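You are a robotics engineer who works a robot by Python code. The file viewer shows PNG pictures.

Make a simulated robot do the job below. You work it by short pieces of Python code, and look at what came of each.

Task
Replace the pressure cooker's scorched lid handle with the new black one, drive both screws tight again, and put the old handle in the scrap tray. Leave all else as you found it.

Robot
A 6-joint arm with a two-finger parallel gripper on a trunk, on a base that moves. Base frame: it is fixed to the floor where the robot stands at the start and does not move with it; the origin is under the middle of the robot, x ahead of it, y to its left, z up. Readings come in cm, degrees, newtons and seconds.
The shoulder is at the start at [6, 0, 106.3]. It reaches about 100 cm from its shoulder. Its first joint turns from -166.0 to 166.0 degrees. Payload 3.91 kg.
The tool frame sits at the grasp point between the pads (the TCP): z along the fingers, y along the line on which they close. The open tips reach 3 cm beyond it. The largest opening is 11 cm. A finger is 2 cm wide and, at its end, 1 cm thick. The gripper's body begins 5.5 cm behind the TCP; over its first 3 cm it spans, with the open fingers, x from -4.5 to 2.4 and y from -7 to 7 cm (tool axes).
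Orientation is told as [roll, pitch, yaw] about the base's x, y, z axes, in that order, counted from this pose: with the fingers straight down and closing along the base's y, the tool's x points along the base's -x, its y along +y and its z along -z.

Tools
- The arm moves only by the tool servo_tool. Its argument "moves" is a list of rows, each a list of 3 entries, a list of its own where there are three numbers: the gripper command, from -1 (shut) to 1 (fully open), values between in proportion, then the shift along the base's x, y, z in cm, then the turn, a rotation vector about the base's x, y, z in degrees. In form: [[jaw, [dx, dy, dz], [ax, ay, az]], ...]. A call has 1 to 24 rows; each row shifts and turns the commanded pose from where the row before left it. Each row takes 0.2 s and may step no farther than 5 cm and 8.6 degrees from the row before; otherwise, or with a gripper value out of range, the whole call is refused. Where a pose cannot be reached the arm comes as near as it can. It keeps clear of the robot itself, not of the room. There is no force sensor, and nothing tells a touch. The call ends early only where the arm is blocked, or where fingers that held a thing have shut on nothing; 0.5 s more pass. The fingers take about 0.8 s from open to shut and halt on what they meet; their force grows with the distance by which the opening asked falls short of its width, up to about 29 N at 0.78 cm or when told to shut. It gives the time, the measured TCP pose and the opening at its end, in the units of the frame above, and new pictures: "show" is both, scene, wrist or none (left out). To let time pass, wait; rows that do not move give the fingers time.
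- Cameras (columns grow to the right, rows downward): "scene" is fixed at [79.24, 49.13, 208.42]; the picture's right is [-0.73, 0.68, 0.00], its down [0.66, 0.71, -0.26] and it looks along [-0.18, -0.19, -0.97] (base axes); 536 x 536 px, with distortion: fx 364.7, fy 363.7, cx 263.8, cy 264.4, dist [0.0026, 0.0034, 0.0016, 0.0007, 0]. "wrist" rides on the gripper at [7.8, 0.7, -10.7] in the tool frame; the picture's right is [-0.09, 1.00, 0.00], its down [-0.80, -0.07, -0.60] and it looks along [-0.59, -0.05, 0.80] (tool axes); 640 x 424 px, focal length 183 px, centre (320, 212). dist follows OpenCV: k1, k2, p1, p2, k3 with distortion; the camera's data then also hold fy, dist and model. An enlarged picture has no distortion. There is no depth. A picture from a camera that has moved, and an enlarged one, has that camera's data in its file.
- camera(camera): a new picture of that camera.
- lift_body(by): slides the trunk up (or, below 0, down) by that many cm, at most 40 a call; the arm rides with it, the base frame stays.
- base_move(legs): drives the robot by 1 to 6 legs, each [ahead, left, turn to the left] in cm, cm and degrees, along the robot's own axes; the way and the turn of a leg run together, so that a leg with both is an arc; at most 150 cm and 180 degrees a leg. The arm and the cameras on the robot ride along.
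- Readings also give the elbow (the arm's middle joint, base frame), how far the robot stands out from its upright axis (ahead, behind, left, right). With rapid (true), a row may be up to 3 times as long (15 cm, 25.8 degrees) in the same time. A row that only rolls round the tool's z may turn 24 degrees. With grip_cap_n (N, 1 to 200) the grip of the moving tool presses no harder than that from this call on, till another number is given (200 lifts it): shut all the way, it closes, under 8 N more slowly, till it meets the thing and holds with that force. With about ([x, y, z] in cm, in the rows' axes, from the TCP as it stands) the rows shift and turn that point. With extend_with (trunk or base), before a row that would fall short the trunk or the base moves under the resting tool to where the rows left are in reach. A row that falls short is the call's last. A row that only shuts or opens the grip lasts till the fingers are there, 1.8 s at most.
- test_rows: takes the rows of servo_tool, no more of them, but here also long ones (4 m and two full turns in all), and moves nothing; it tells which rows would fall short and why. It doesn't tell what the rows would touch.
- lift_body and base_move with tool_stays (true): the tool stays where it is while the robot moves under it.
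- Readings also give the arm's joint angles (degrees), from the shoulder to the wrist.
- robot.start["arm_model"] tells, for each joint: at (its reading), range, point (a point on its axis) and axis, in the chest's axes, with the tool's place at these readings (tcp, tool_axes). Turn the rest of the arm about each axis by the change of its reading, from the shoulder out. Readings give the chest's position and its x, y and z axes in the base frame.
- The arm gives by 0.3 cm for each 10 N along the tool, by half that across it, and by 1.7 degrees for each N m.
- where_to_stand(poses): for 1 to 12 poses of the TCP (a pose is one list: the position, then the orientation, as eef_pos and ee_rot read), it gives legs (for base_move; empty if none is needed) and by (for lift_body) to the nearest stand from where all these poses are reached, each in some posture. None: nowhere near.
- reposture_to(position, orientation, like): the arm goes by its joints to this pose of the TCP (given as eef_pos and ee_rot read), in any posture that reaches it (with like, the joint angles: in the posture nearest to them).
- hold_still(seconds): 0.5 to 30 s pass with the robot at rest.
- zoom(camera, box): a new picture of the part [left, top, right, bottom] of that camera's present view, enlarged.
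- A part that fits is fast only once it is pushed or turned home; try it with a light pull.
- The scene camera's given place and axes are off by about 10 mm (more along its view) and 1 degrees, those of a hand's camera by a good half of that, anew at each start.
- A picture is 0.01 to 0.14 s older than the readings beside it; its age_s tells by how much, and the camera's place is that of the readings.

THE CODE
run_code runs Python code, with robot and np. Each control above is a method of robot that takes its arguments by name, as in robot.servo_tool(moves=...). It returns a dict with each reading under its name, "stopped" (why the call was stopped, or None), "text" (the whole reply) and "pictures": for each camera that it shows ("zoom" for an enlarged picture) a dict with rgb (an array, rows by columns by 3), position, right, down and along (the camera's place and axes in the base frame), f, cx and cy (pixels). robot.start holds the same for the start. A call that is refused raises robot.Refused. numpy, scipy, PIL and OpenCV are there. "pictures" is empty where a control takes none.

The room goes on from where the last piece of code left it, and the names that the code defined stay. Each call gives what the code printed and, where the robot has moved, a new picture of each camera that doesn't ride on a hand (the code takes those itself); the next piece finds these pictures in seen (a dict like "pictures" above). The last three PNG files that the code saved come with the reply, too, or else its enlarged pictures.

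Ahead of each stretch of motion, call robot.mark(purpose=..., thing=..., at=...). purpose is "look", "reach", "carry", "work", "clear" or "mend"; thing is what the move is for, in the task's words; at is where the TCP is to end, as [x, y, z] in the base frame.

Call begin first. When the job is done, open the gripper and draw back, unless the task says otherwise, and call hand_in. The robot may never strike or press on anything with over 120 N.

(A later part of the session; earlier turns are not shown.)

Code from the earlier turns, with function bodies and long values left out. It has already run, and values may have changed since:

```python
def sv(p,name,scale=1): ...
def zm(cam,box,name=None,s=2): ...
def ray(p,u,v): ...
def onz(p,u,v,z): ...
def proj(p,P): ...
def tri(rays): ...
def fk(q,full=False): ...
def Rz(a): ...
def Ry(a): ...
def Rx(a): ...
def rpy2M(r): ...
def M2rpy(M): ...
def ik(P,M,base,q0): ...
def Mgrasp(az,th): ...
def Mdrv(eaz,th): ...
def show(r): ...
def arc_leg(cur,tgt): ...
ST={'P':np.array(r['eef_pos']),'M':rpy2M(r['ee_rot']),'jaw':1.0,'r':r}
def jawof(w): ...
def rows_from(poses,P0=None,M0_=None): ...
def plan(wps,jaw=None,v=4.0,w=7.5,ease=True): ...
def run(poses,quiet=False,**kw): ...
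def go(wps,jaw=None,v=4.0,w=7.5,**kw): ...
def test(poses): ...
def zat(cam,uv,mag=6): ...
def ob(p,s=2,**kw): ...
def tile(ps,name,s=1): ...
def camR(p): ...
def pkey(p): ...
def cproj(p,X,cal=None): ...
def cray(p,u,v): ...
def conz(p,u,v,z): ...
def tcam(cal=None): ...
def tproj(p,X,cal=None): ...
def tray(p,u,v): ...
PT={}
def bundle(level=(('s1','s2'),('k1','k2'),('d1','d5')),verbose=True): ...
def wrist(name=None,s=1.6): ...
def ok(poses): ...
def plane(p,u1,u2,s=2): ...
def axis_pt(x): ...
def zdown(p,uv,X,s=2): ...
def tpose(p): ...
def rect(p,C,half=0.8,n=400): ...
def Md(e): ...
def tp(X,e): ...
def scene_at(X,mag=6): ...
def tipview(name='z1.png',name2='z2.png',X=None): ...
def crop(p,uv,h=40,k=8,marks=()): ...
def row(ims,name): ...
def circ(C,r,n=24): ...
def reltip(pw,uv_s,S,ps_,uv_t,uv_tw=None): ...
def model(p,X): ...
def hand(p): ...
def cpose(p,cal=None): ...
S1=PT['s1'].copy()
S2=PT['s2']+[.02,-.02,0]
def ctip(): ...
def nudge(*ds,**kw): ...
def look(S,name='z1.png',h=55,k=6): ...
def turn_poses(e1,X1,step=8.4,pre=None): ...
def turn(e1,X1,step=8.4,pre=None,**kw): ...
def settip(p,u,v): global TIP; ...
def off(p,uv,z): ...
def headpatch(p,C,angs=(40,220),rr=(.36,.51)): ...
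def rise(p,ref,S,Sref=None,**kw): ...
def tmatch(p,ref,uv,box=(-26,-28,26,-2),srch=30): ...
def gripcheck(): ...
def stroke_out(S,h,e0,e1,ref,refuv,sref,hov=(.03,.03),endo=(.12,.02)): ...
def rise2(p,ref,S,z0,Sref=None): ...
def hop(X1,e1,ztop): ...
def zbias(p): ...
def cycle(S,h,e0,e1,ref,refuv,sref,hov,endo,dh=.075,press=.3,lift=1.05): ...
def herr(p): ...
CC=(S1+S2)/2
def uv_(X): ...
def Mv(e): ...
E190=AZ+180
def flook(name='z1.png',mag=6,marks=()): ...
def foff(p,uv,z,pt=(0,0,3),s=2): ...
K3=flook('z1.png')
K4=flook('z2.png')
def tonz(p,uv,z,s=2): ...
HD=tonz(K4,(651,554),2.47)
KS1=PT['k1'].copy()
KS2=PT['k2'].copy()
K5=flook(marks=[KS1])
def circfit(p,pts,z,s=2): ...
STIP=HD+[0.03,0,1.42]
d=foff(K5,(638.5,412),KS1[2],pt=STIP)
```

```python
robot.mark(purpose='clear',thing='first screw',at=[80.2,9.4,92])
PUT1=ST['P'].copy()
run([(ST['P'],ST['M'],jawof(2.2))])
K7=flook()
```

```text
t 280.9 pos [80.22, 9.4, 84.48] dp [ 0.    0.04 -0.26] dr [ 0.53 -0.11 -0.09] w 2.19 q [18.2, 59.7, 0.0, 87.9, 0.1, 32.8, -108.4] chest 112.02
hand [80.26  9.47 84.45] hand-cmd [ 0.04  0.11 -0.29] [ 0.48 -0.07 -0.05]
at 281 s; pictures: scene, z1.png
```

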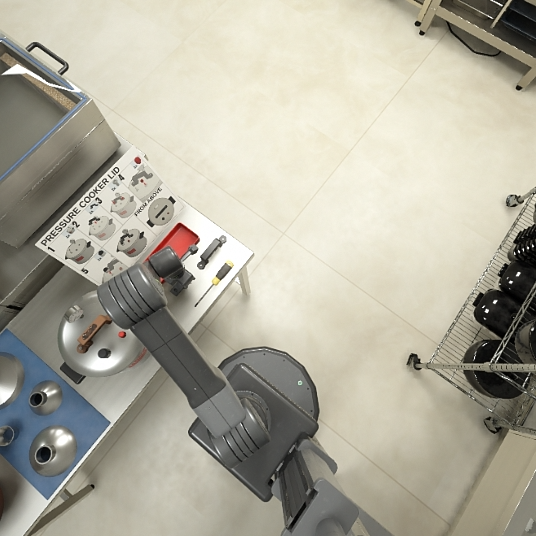

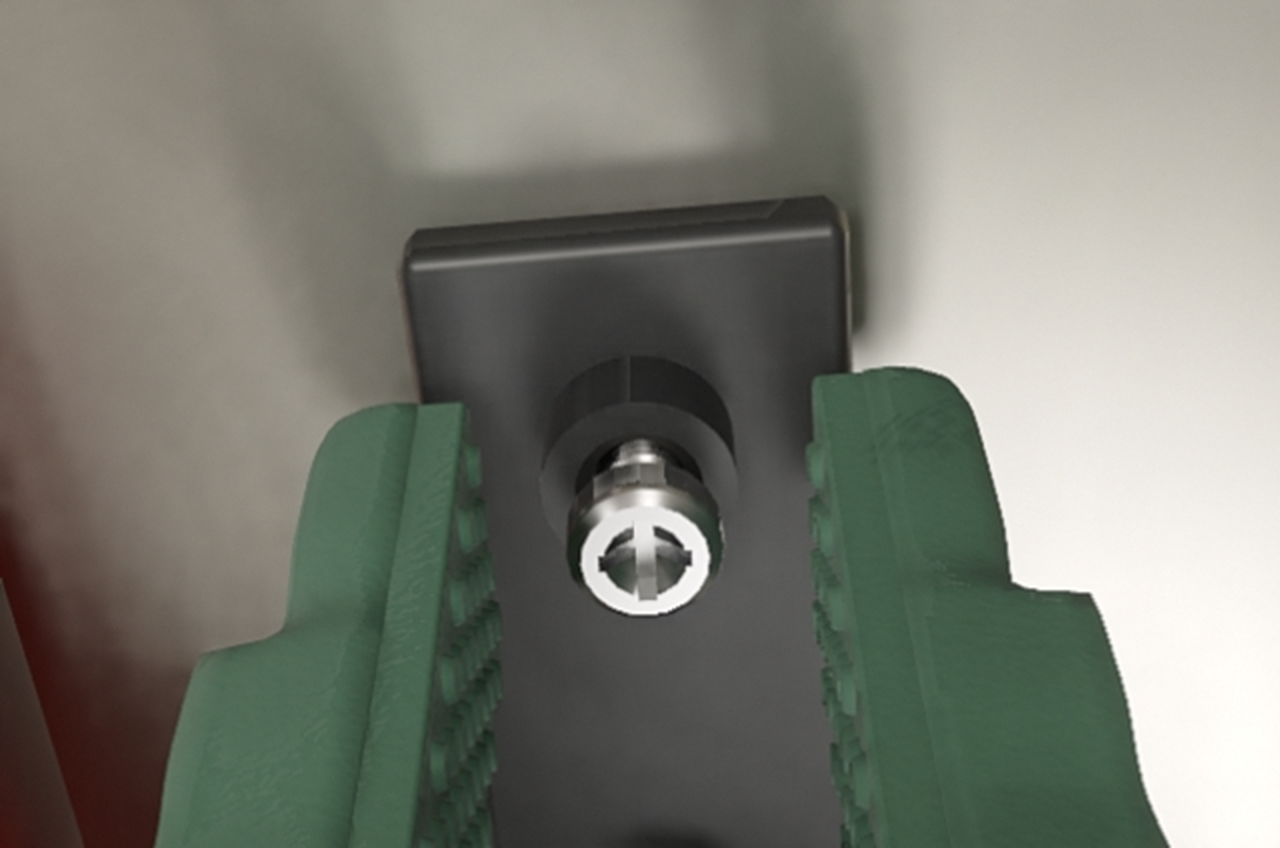

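```python
robot.mark(purpose='reach',thing='second screw',at=[114.4,11.3,103.4])
go([(np.r_[PUT1[:2],91],Mv(E190)),([87,9.4,106],Mv(E190)),([103,9.6,110.5],Mv(E190)),(np.r_[S2[:2]+[0,-.08],109],Mv(E190)),(np.r_[S2[:2]+[.05,-.08],105.2],Mv(E190))])
L1=flook(marks=[S2+[0,0,.44]])
```

```text
t 285.2 pos [114.48, 11.14, 104.94] dp [ 0.04 -0.05 -0.26] dr [ 0.51 -0.01 -0.09] w 2.19 q [-21.5, 38.0, 0.0, 84.3, 0.3, 57.9, -68.8] chest 112.07
hand [114.47  11.23 104.92] hand-cmd [ 0.03  0.05 -0.28] [ 0.49 -0.03 -0.12]
mark 650.7 438.5
at 285 s; pictures: scene, z1.png
```

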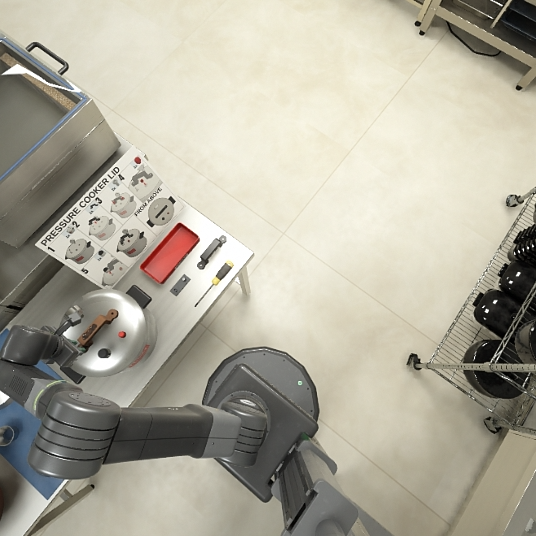

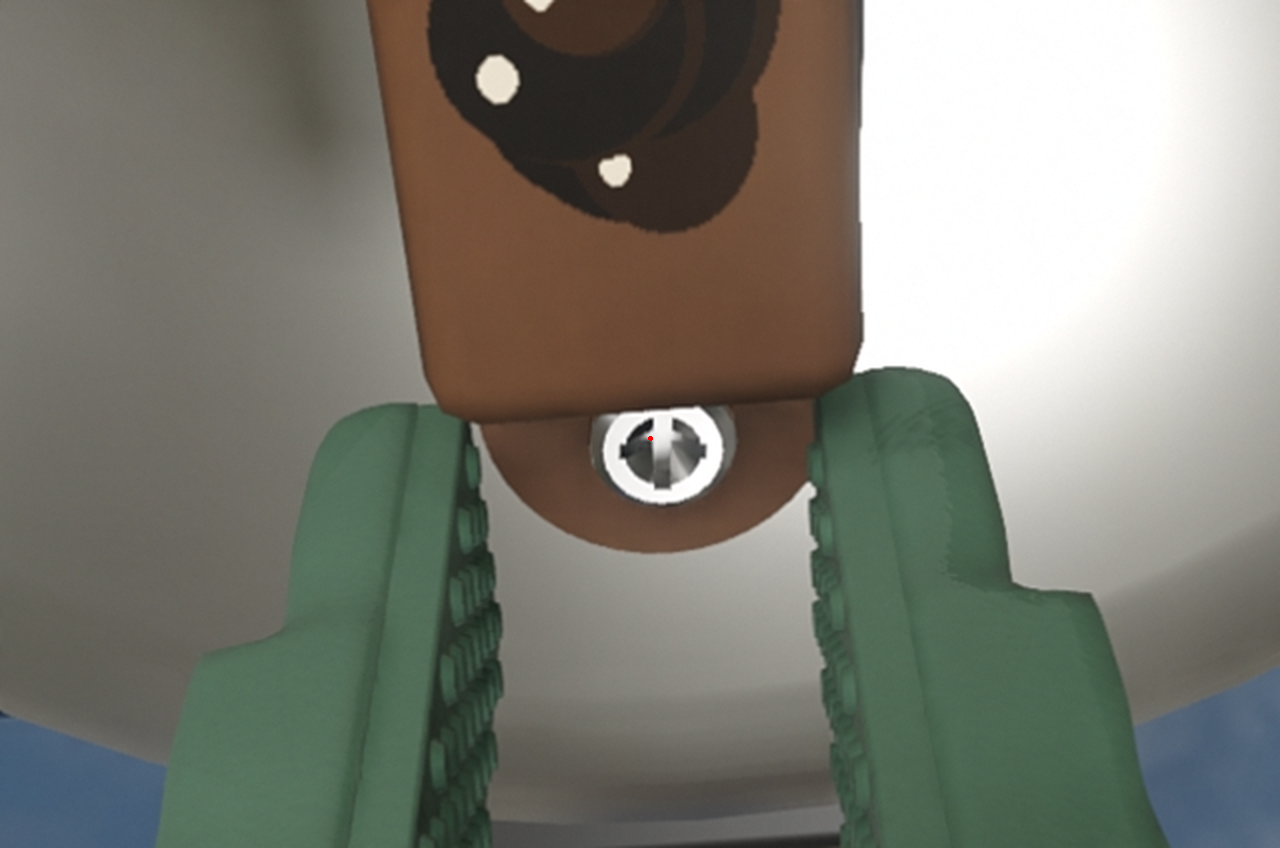

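```python
d=foff(L1,(663,451),S2[2]+.44)
dz=-d[2]-.53
nudge([-d[0],-d[1],dz*.4],[0,0,dz*.4],[0,0,dz*.2])
L2=flook('z1.png')
run([(ST['P'],ST['M'],-1.0)])
L3=flook('z2.png')
assert .85<ST['r']['gripper_width']<1.15
robot.mark(purpose='carry',thing='second screw to the screw stand',at=[84.8,10.25,84.4])
nudge([0,0,.3],[0,0,.6],[0,0,1.3],[0,0,1.6],[0,0,1.0])
L4=flook('z3.png')
```

```text
pt - target [-0.01 -0.11  0.95] target [114.49  11.37 100.97]
t 286.3 pos [114.53, 11.37, 103.54] dp [ 0.08  0.08 -0.18] dr [ 0.51 -0.01 -0.09] w 2.19 q [-21.6, 39.1, 0.0, 85.3, 0.3, 55.9, -68.7] chest 112.07
hand [114.5   11.44 103.54] hand-cmd [ 0.05  0.15 -0.18] [ 0.4  -0.03 -0.09]
t 287.5 pos [114.54, 11.33, 103.58] dp [ 0.09  0.04 -0.14] dr [ 0.23 -0.16  0.01] w 1.03 q [-21.5, 39.0, 0.0, 85.4, 0.4, 55.7, -68.8] chest 112.07
hand [114.45  11.39 103.55] hand-cmd [ 0.    0.1  -0.17] [ 0.29 -0.21 -0.17]
t 288.9 pos [114.42, 11.39, 108.46] dp [-0.03  0.1  -0.06] dr [ 0.33 -0.15  0.01] w 1.03 q [-21.6, 34.9, 0.0, 82.8, 0.4, 62.4, -68.8] chest 112.07
hand [114.51  11.44 108.4 ] hand-cmd [ 0.06  0.15 -0.12] [ 0.36 -0.21 -0.07]
at 289 s; pictures: scene, z1.png, z2.png, z3.png
```

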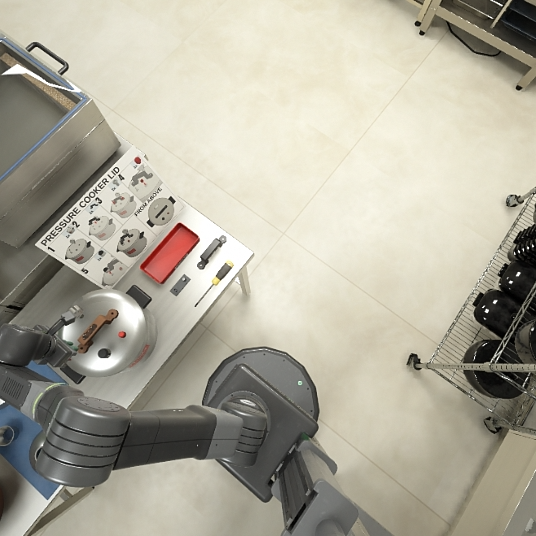

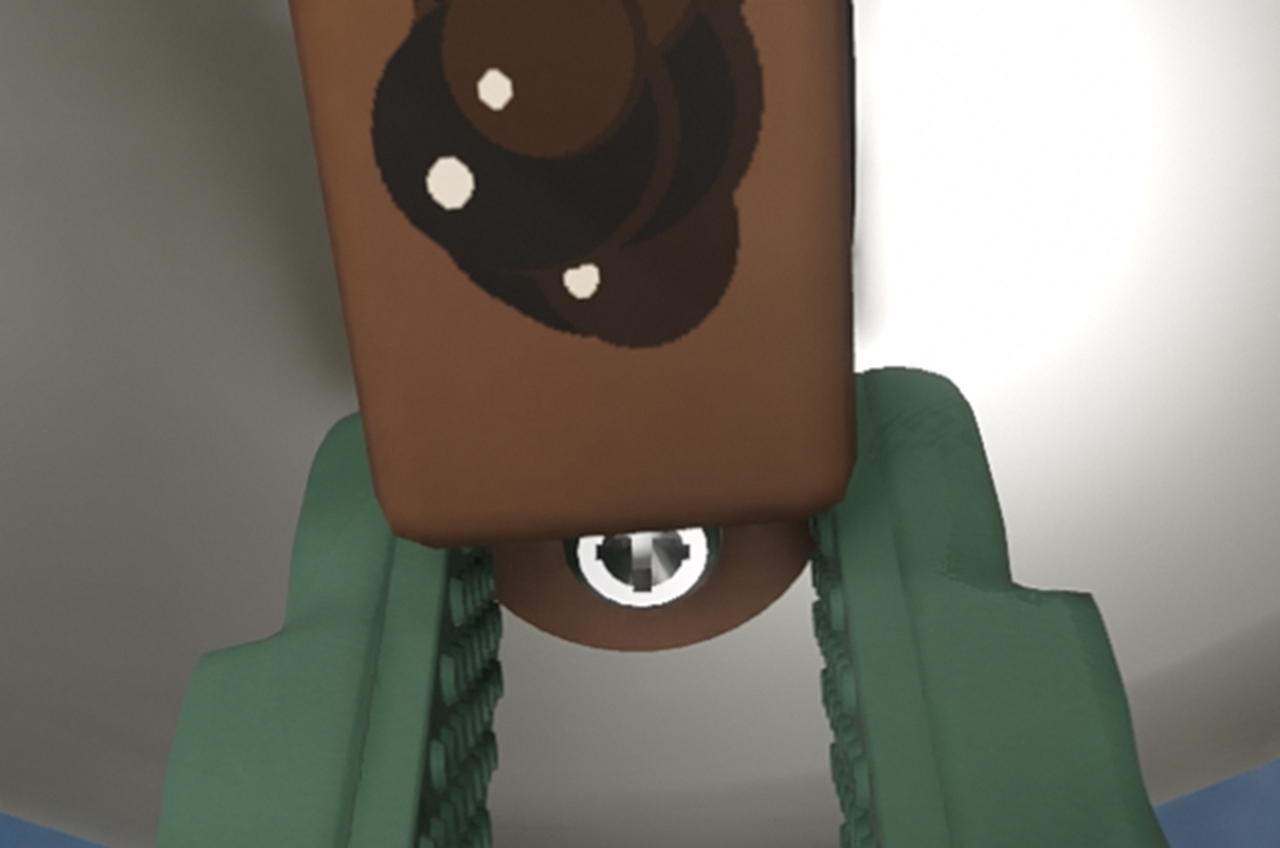

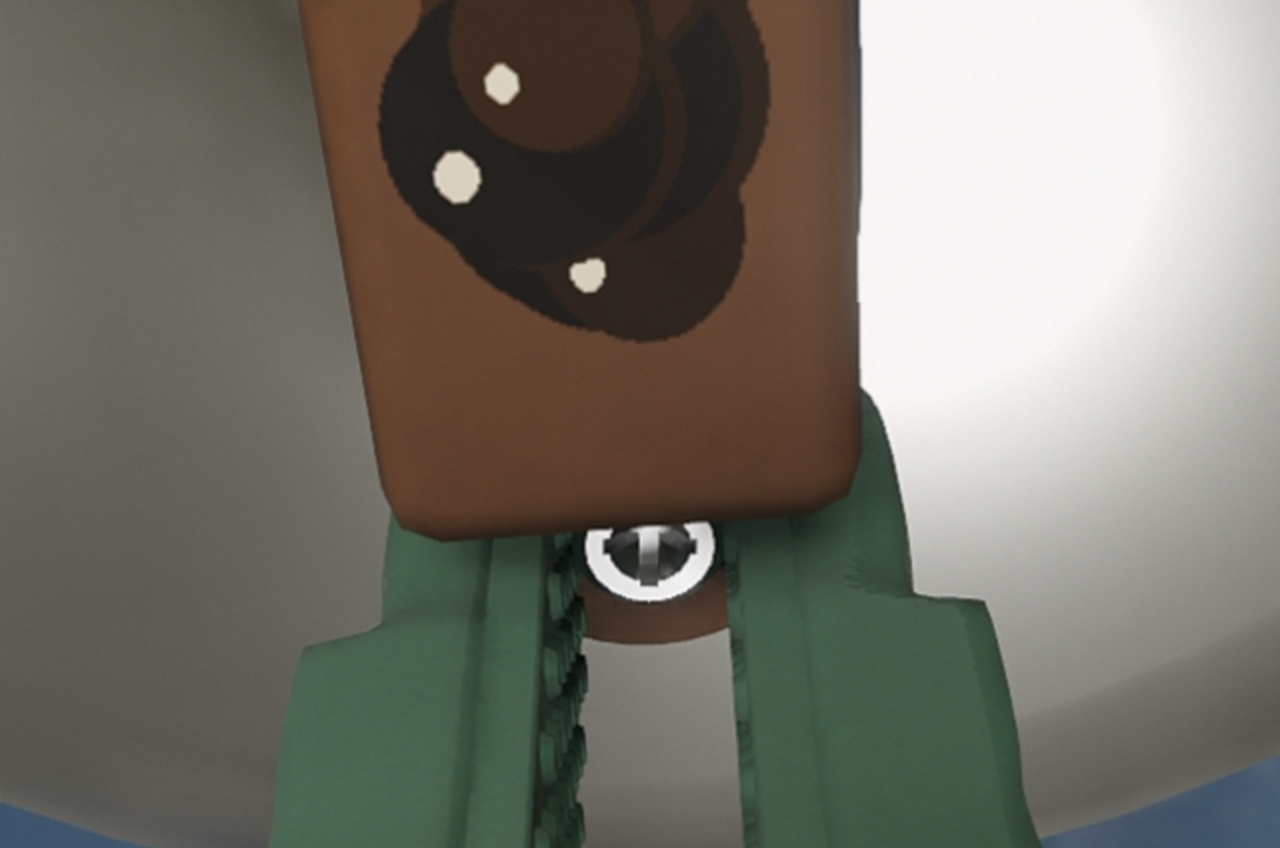

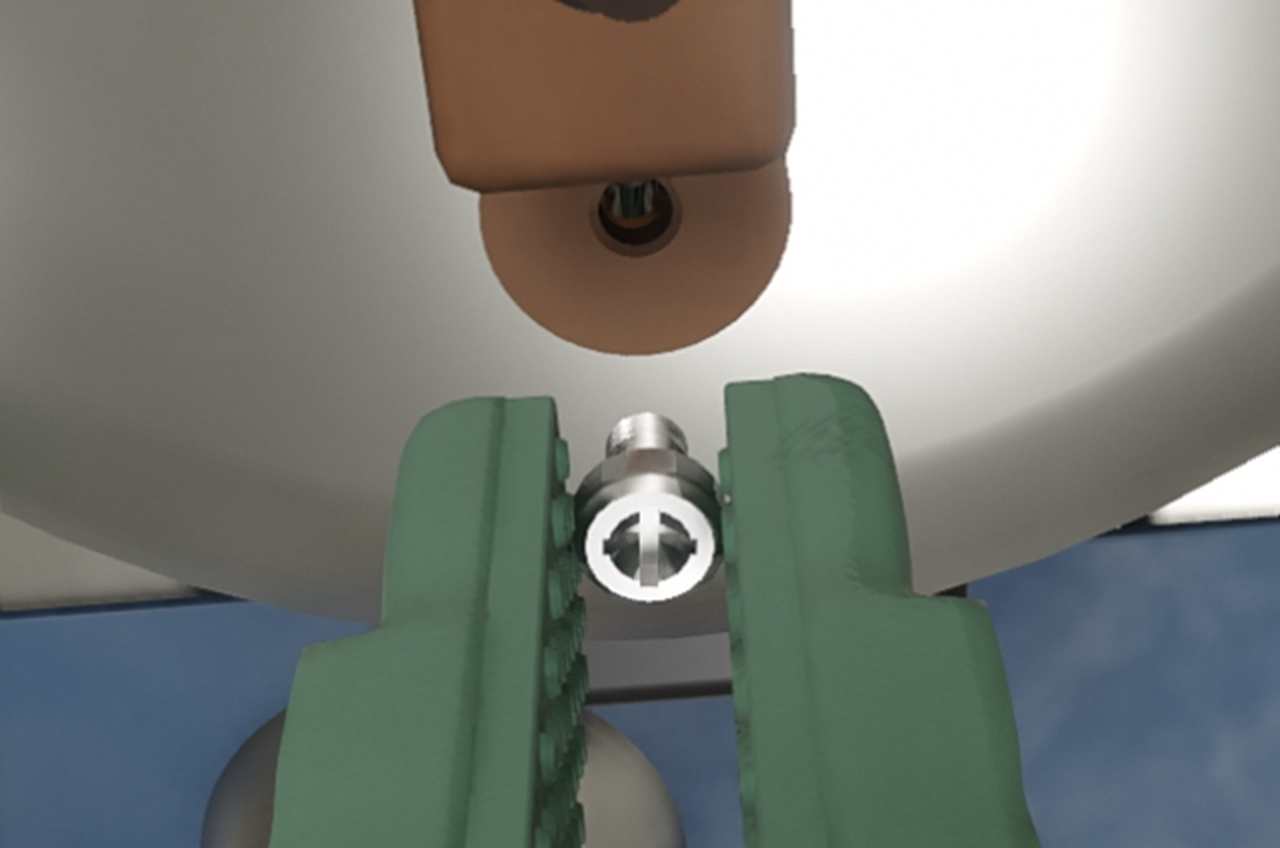

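```python
HD=tonz(L4,(650,547),2.55);print(HD)
go([([111,10.9,110.5],Mv(E190)),([88,10,106],Mv(E190)),([84.3,10.1,96],Mv(E190)),(KS2+[0.05,-.05,4.8],Mv(E190))])
L5=flook(marks=[KS2])
```

```text
[ 0.01 -0.01  2.55]
t 292.8 pos [84.67, 10.2, 85.86] dp [-0.21  0.   -0.13] dr [ 0.43 -0.13 -0.09] w 1.03 q [12.9, 56.8, 0.0, 91.7, 0.3, 31.8, -103.3] chest 112.16
hand [84.74 10.27 85.92] hand-cmd [-0.14  0.07 -0.07] [ 0.39 -0.11 -0.16]
mark 640.4 408.5
at 293 s; pictures: scene, z1.png
```

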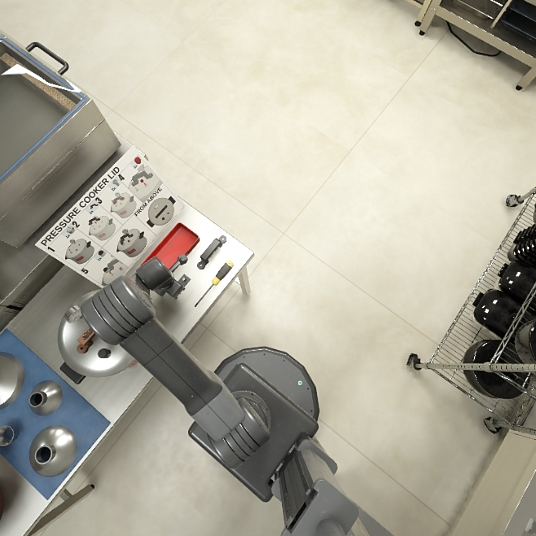

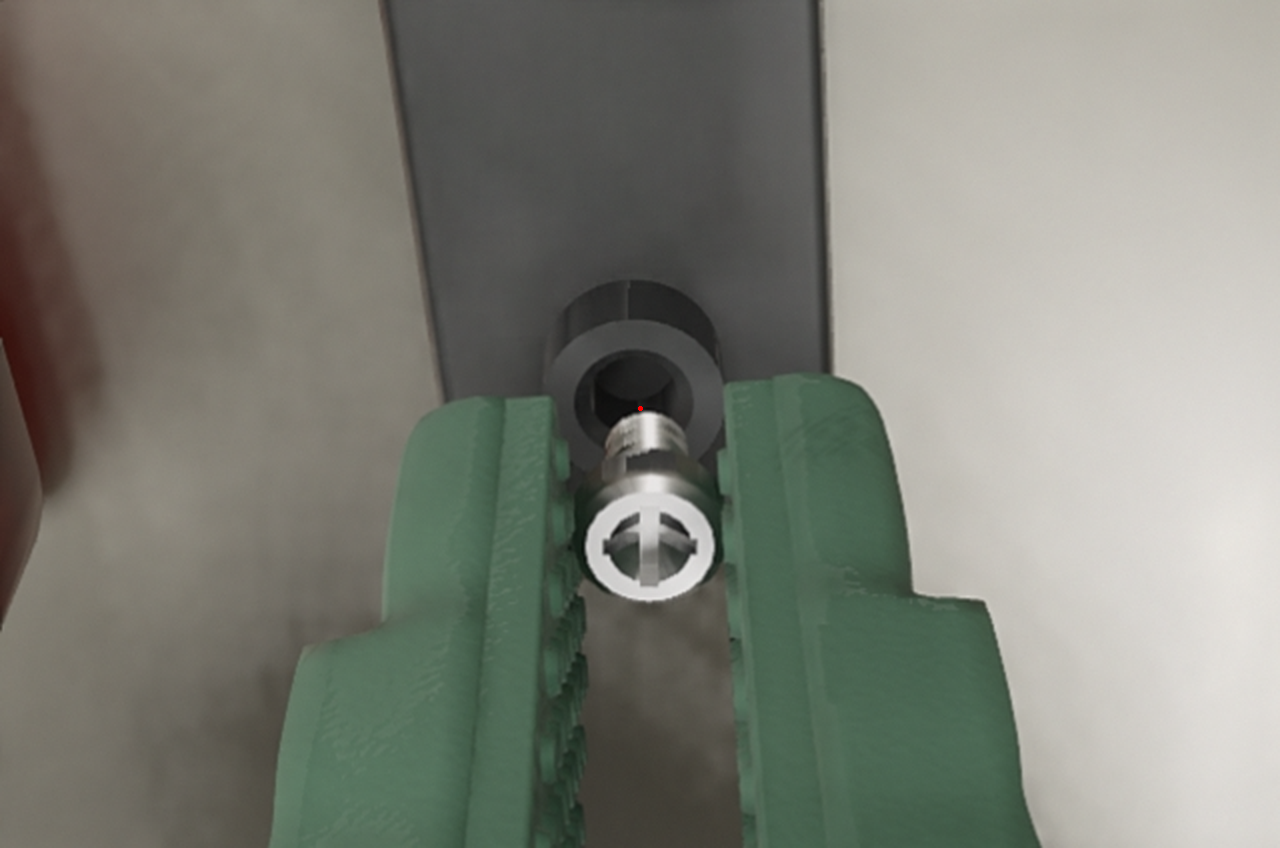

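```python
STIP=HD+[0.03,0,1.42]
d=foff(L5,(633.5,402),KS2[2],pt=STIP)
nudge([-d[0],-d[1],-d[2]+.25],[0,0,-.3],[0,0,-.25],[0,0,-.15])
L6=flook(marks=[KS2])
```

```text
pt - target [-0.08  0.09  0.76] target [84.78 10.19 81.19]
t 293.9 pos [84.88, 10.05, 84.58] dp [-0.08 -0.05 -0.2 ] dr [ 0.45 -0.23 -0.09] w 1.03 q [12.7, 58.4, 0.0, 91.2, 0.3, 30.7, -103.1] chest 112.16
hand [84.94 10.21 84.62] hand-cmd [-0.02  0.1  -0.16] [ 0.38 -0.17 -0.14]
mark 654.3 469.3
at 294 s; pictures: scene, z1.png
```

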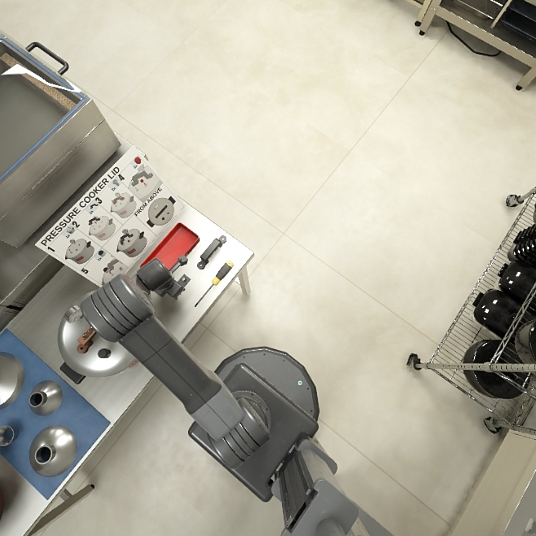

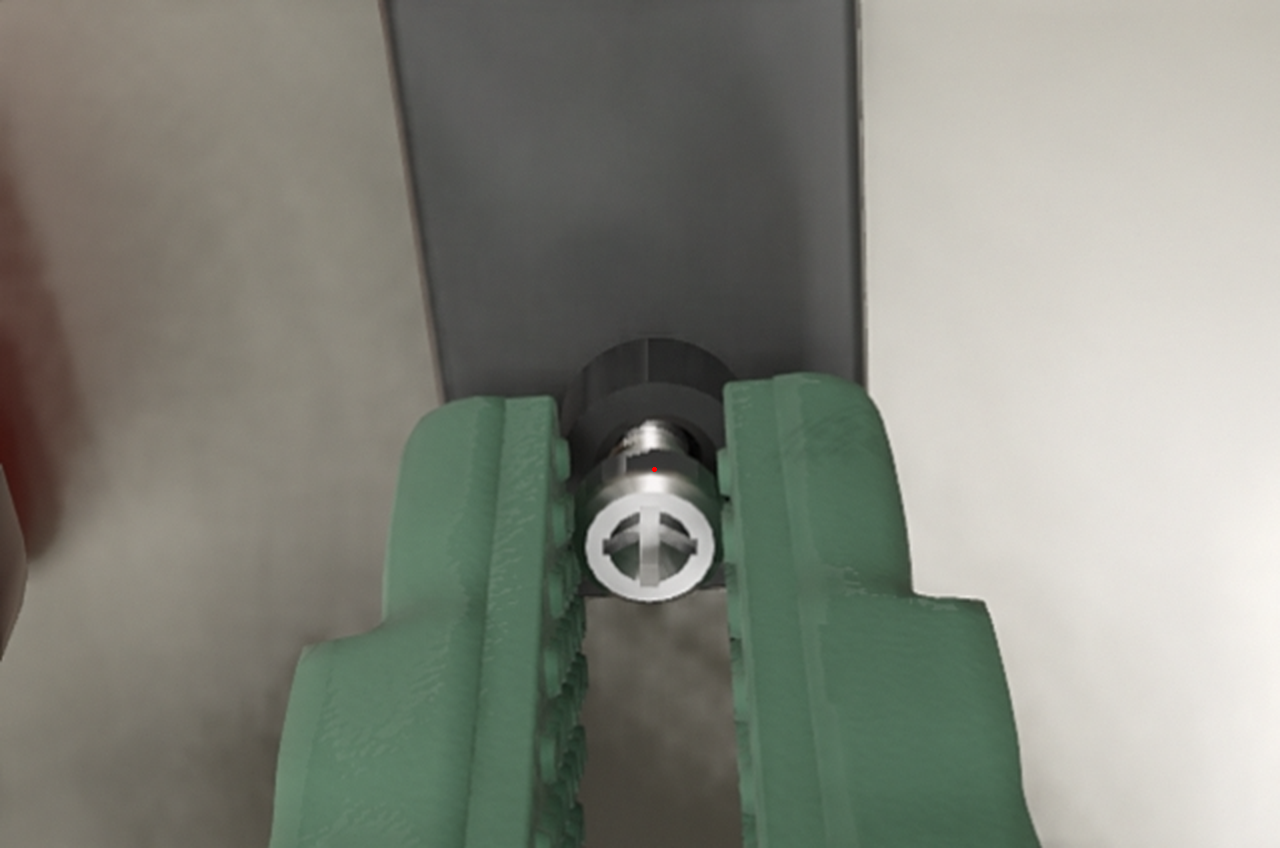

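```python
robot.mark(purpose='clear',thing='second screw',at=[84.8,10.2,92])
PUT2=ST['P'].copy()
run([(ST['P'],ST['M'],jawof(2.2))])
L7=flook('z1.png',3)
HG=np.r_[CC[:2]+[.04,-.03],105.2]
robot.mark(purpose='reach',thing='scorched lid handle',at=[float(x) for x in HG])
ps=plan([(np.r_[PUT2[:2]+[-.1,0],92],Mv(E190)),([86,10.1,103],Mv(E190)),([99,10,110.5],Mv(E190)),(HG+[0,0,3.6],Mv(E190)),(HG,Mv(E190))])
n=len(ps);ps=[(p,m,jawof(np.interp(i,[0,2,8],[2.2,2.2,4.5]))) for i,(p,m,j) in enumerate(ps)]
run(ps)
N1=zat('wrist',(320,150),2);sv(N1,'z2.png',2);herr(N1)
```

```text
t 294.6 pos [84.92, 10.05, 84.56] dp [-0.04 -0.05 -0.22] dr [ 0.45 -0.23 -0.09] w 2.2 q [12.8, 58.5, 0.0, 91.2, 0.3, 30.7, -103.2] chest 112.16
hand [84.92 10.16 84.53] hand-cmd [-0.04  0.06 -0.25] [ 0.51 -0.15 -0.1 ]
t 298.5 pos [108.17, 10.05, 105.1] dp [-0.06 -0.12 -0.1 ] dr [ 0.51 -0.01 -0.19] w 4.51 q [-14.5, 36.7, 0.0, 86.5, 0.3, 57.1, -75.7] chest 112.04
hand [108.15  10.14 105.01] hand-cmd [-0.08 -0.03 -0.19] [ 0.47  0.03 -0.16]
at 299 s; pictures: scene, z1.png, z2.png
```

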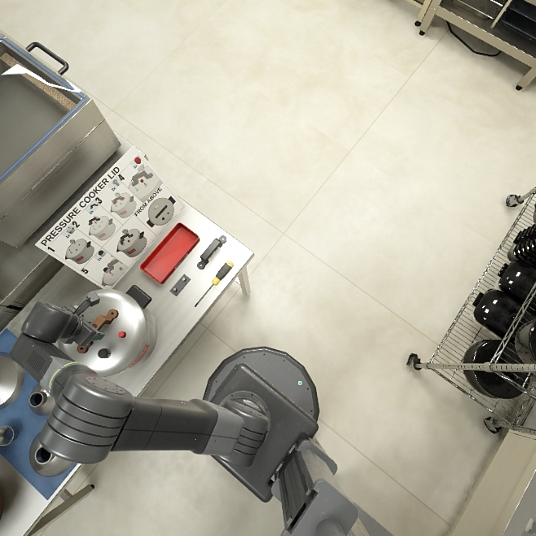

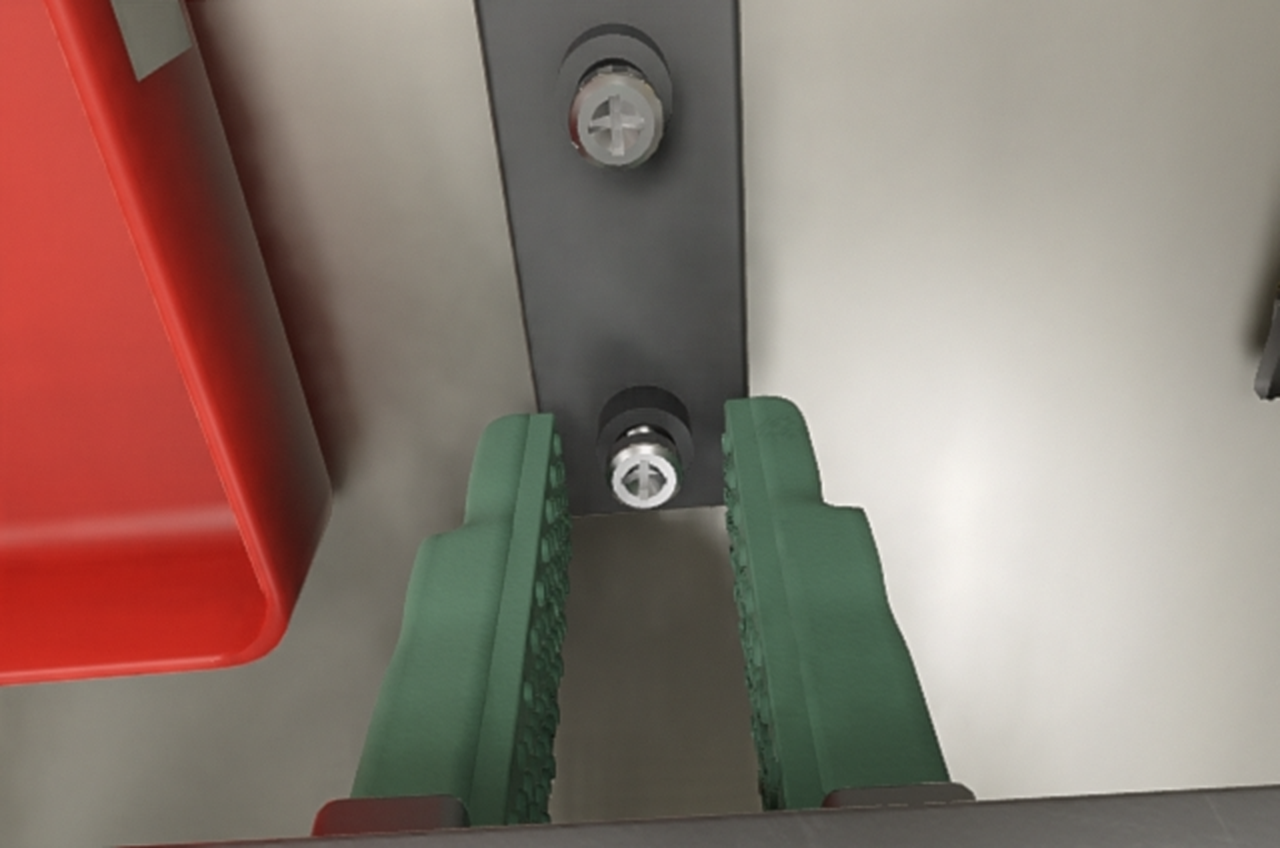

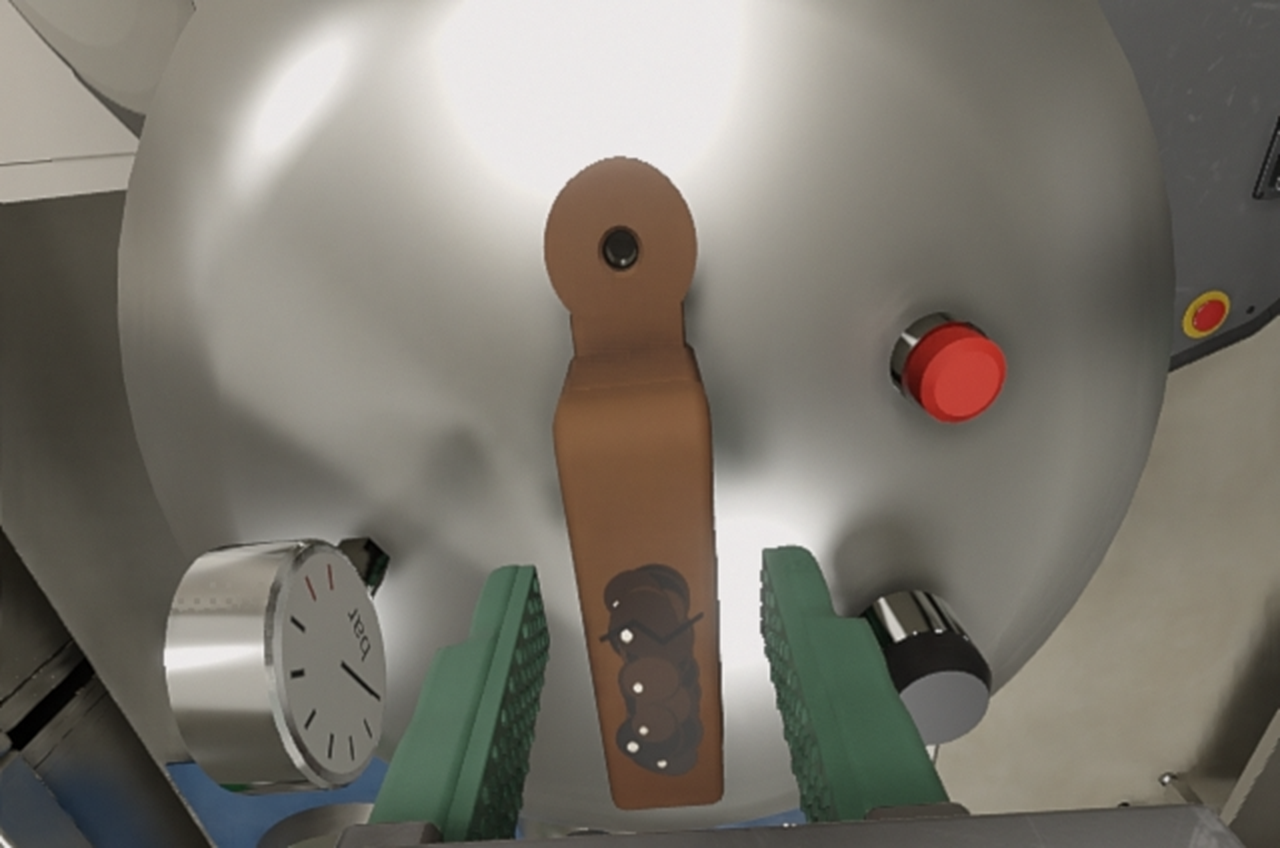

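```python
run([(ST['P'],ST['M'],-1.0)],grip_cap_n=200)
N2=zat('wrist',(320,150),2);herr(N2);N2z=zat('wrist',(315,106));N2r=zat('wrist',(398,137));sv(N2z,'z1.png',2)
N2s=scene_at(S1,9)
robot.mark(purpose='carry',thing='old handle to the scrap tray',at=[77.5,-1.1,86.5])
nudge([0,0,.25],[0,0,.5],[0,0,.9])
N3=zat('wrist',(320,150),2);sv(N3,'z2.png',2);herr(N3)
N3s=scene_at(CC,7);sv(N3s,'z3.png',2)
```

```text
t 299.5 pos [108.13, 10.06, 105.11] dp [-0.1  -0.11 -0.09] dr [ 0.43 -0.13 -0.19] w 2.5 q [-14.5, 36.6, 0.0, 86.6, 0.4, 57.0, -75.8] chest 112.04
hand [108.16  10.2  105.02] hand-cmd [-0.06  0.03 -0.18] [ 0.4  -0.1  -0.16]
t 300.7 pos [108.12, 10.24, 106.66] dp [-0.11  0.07 -0.19] dr [ 0.53 -0.11 -0.19] w 2.5 q [-14.5, 35.1, 0.0, 85.9, 0.4, 59.3, -75.8] chest 112.04
hand [108.13  10.33 106.67] hand-cmd [-0.1   0.16 -0.18] [ 0.46 -0.17 -0.17]
at 301 s; pictures: scene, z1.png, z2.png, z3.png
```

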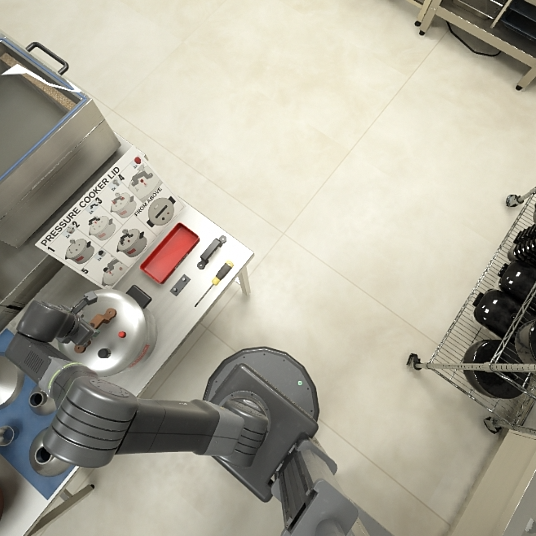

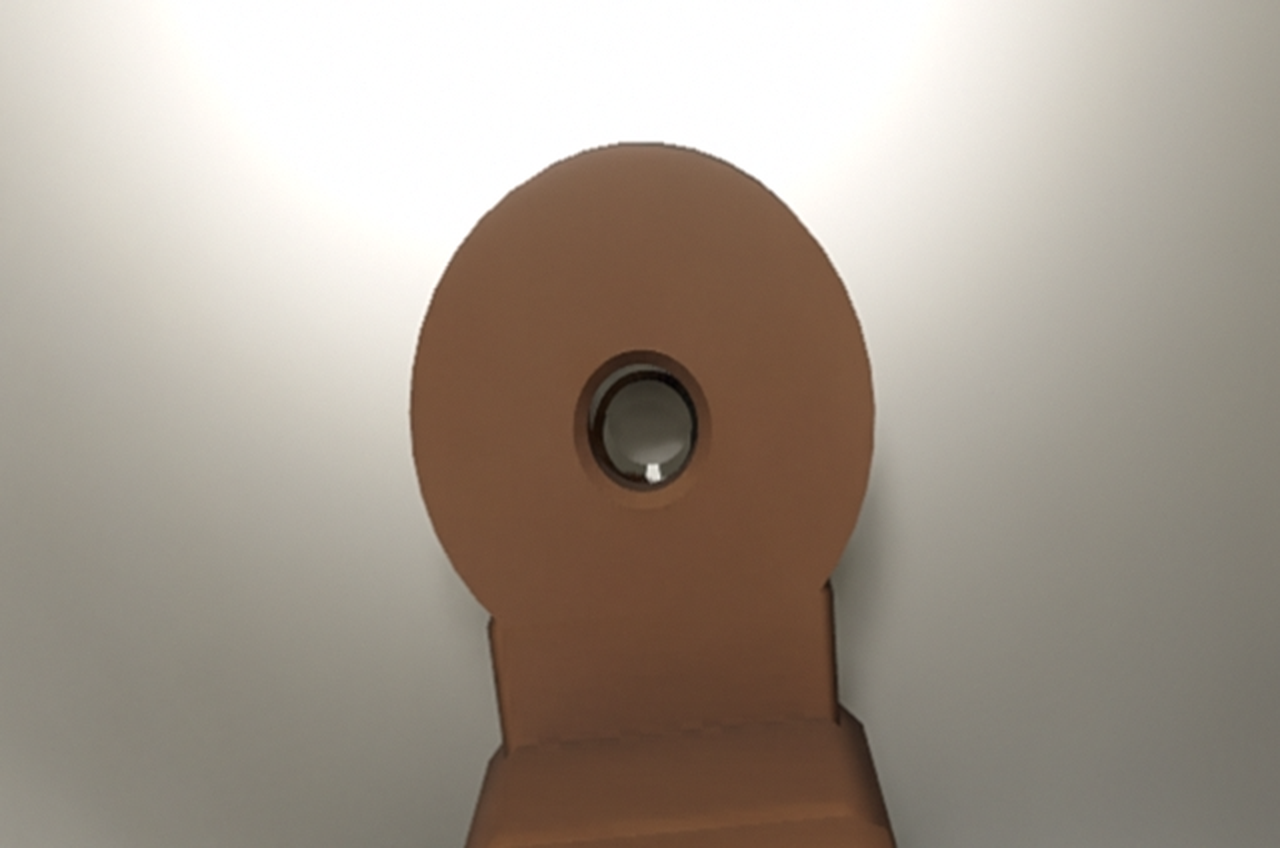

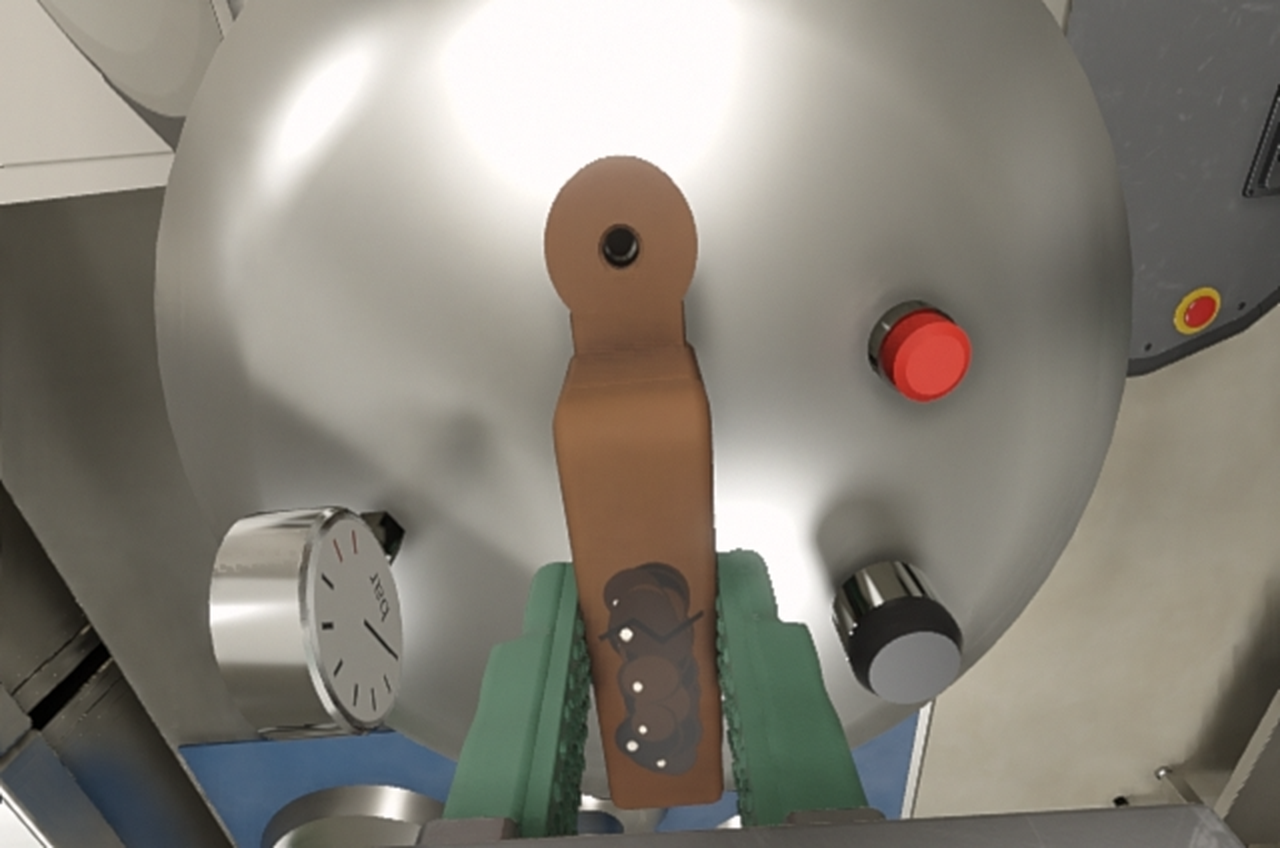

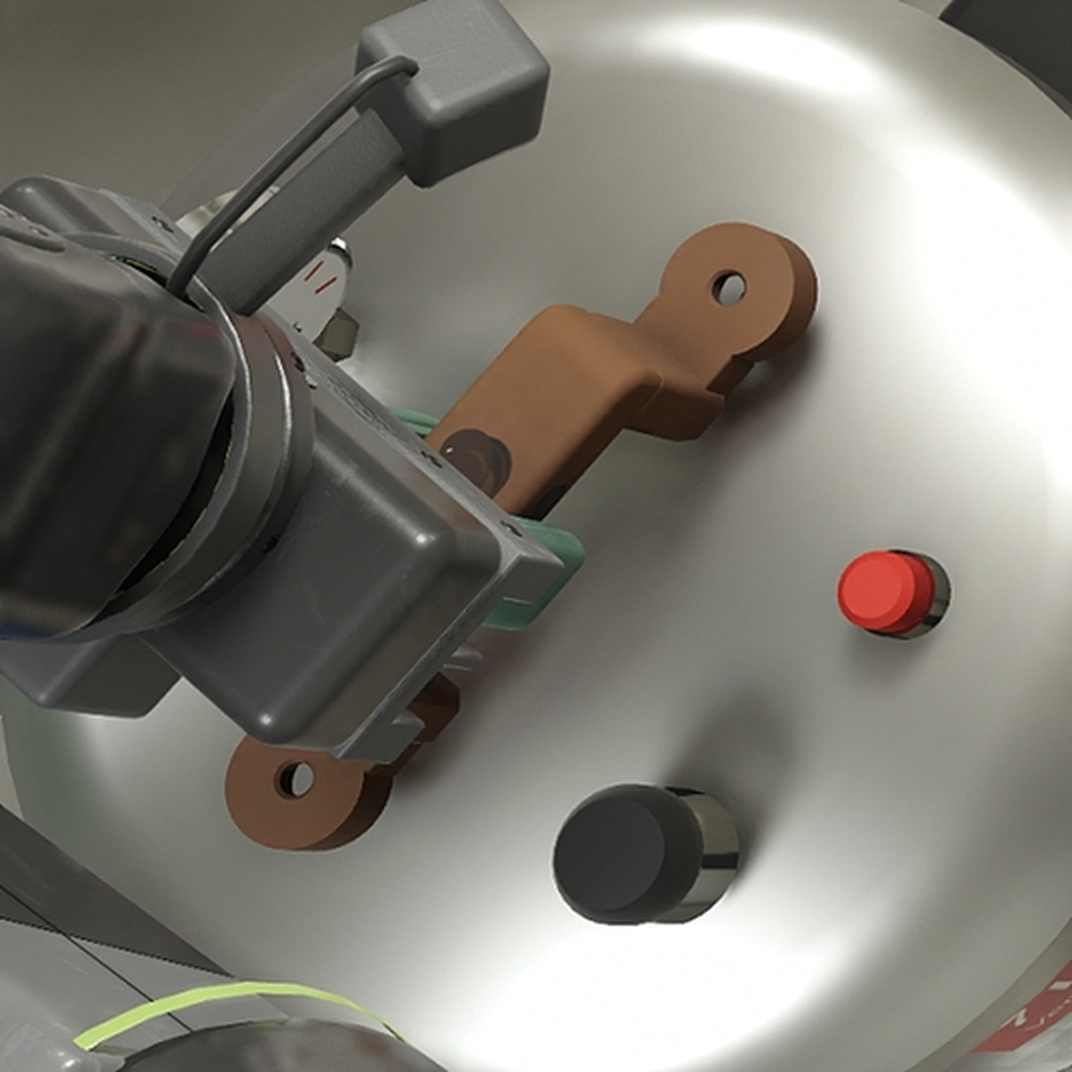

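```python
N3z=zat('wrist',(315,106));N3r=zat('wrist',(398,137));N3s1=scene_at(S1,9);N3s2=scene_at(S2,9)
run(ok(plan([([103,9.3,109.5],Mv(E190)),([82,3,107],Mv(190.5)),([77.5,-1.0,96],Mv(191.2)),([77.5,-1.0,87.8],Mv(191.2))])))
N4=wrist('z1.png',2);herr(N4)
N4s=scene_at(CC,8);sv(N4s,'z2.png',2)
```

```text
every row is in reach
t 304.6 pos [77.54, -0.9, 87.63] dp [ 0.04  0.1  -0.17] dr [ 0.53 -0.1  -0.3 ] w 2.5 q [19.1, 63.7, 0.0, 67.0, 0.1, 49.6, -110.4] chest 112.05
hand [77.61 -0.82 87.57] hand-cmd [ 0.11  0.18 -0.23] [ 0.46 -0.12 -0.38]
at 305 s; pictures: scene, z1.png, z2.png
```

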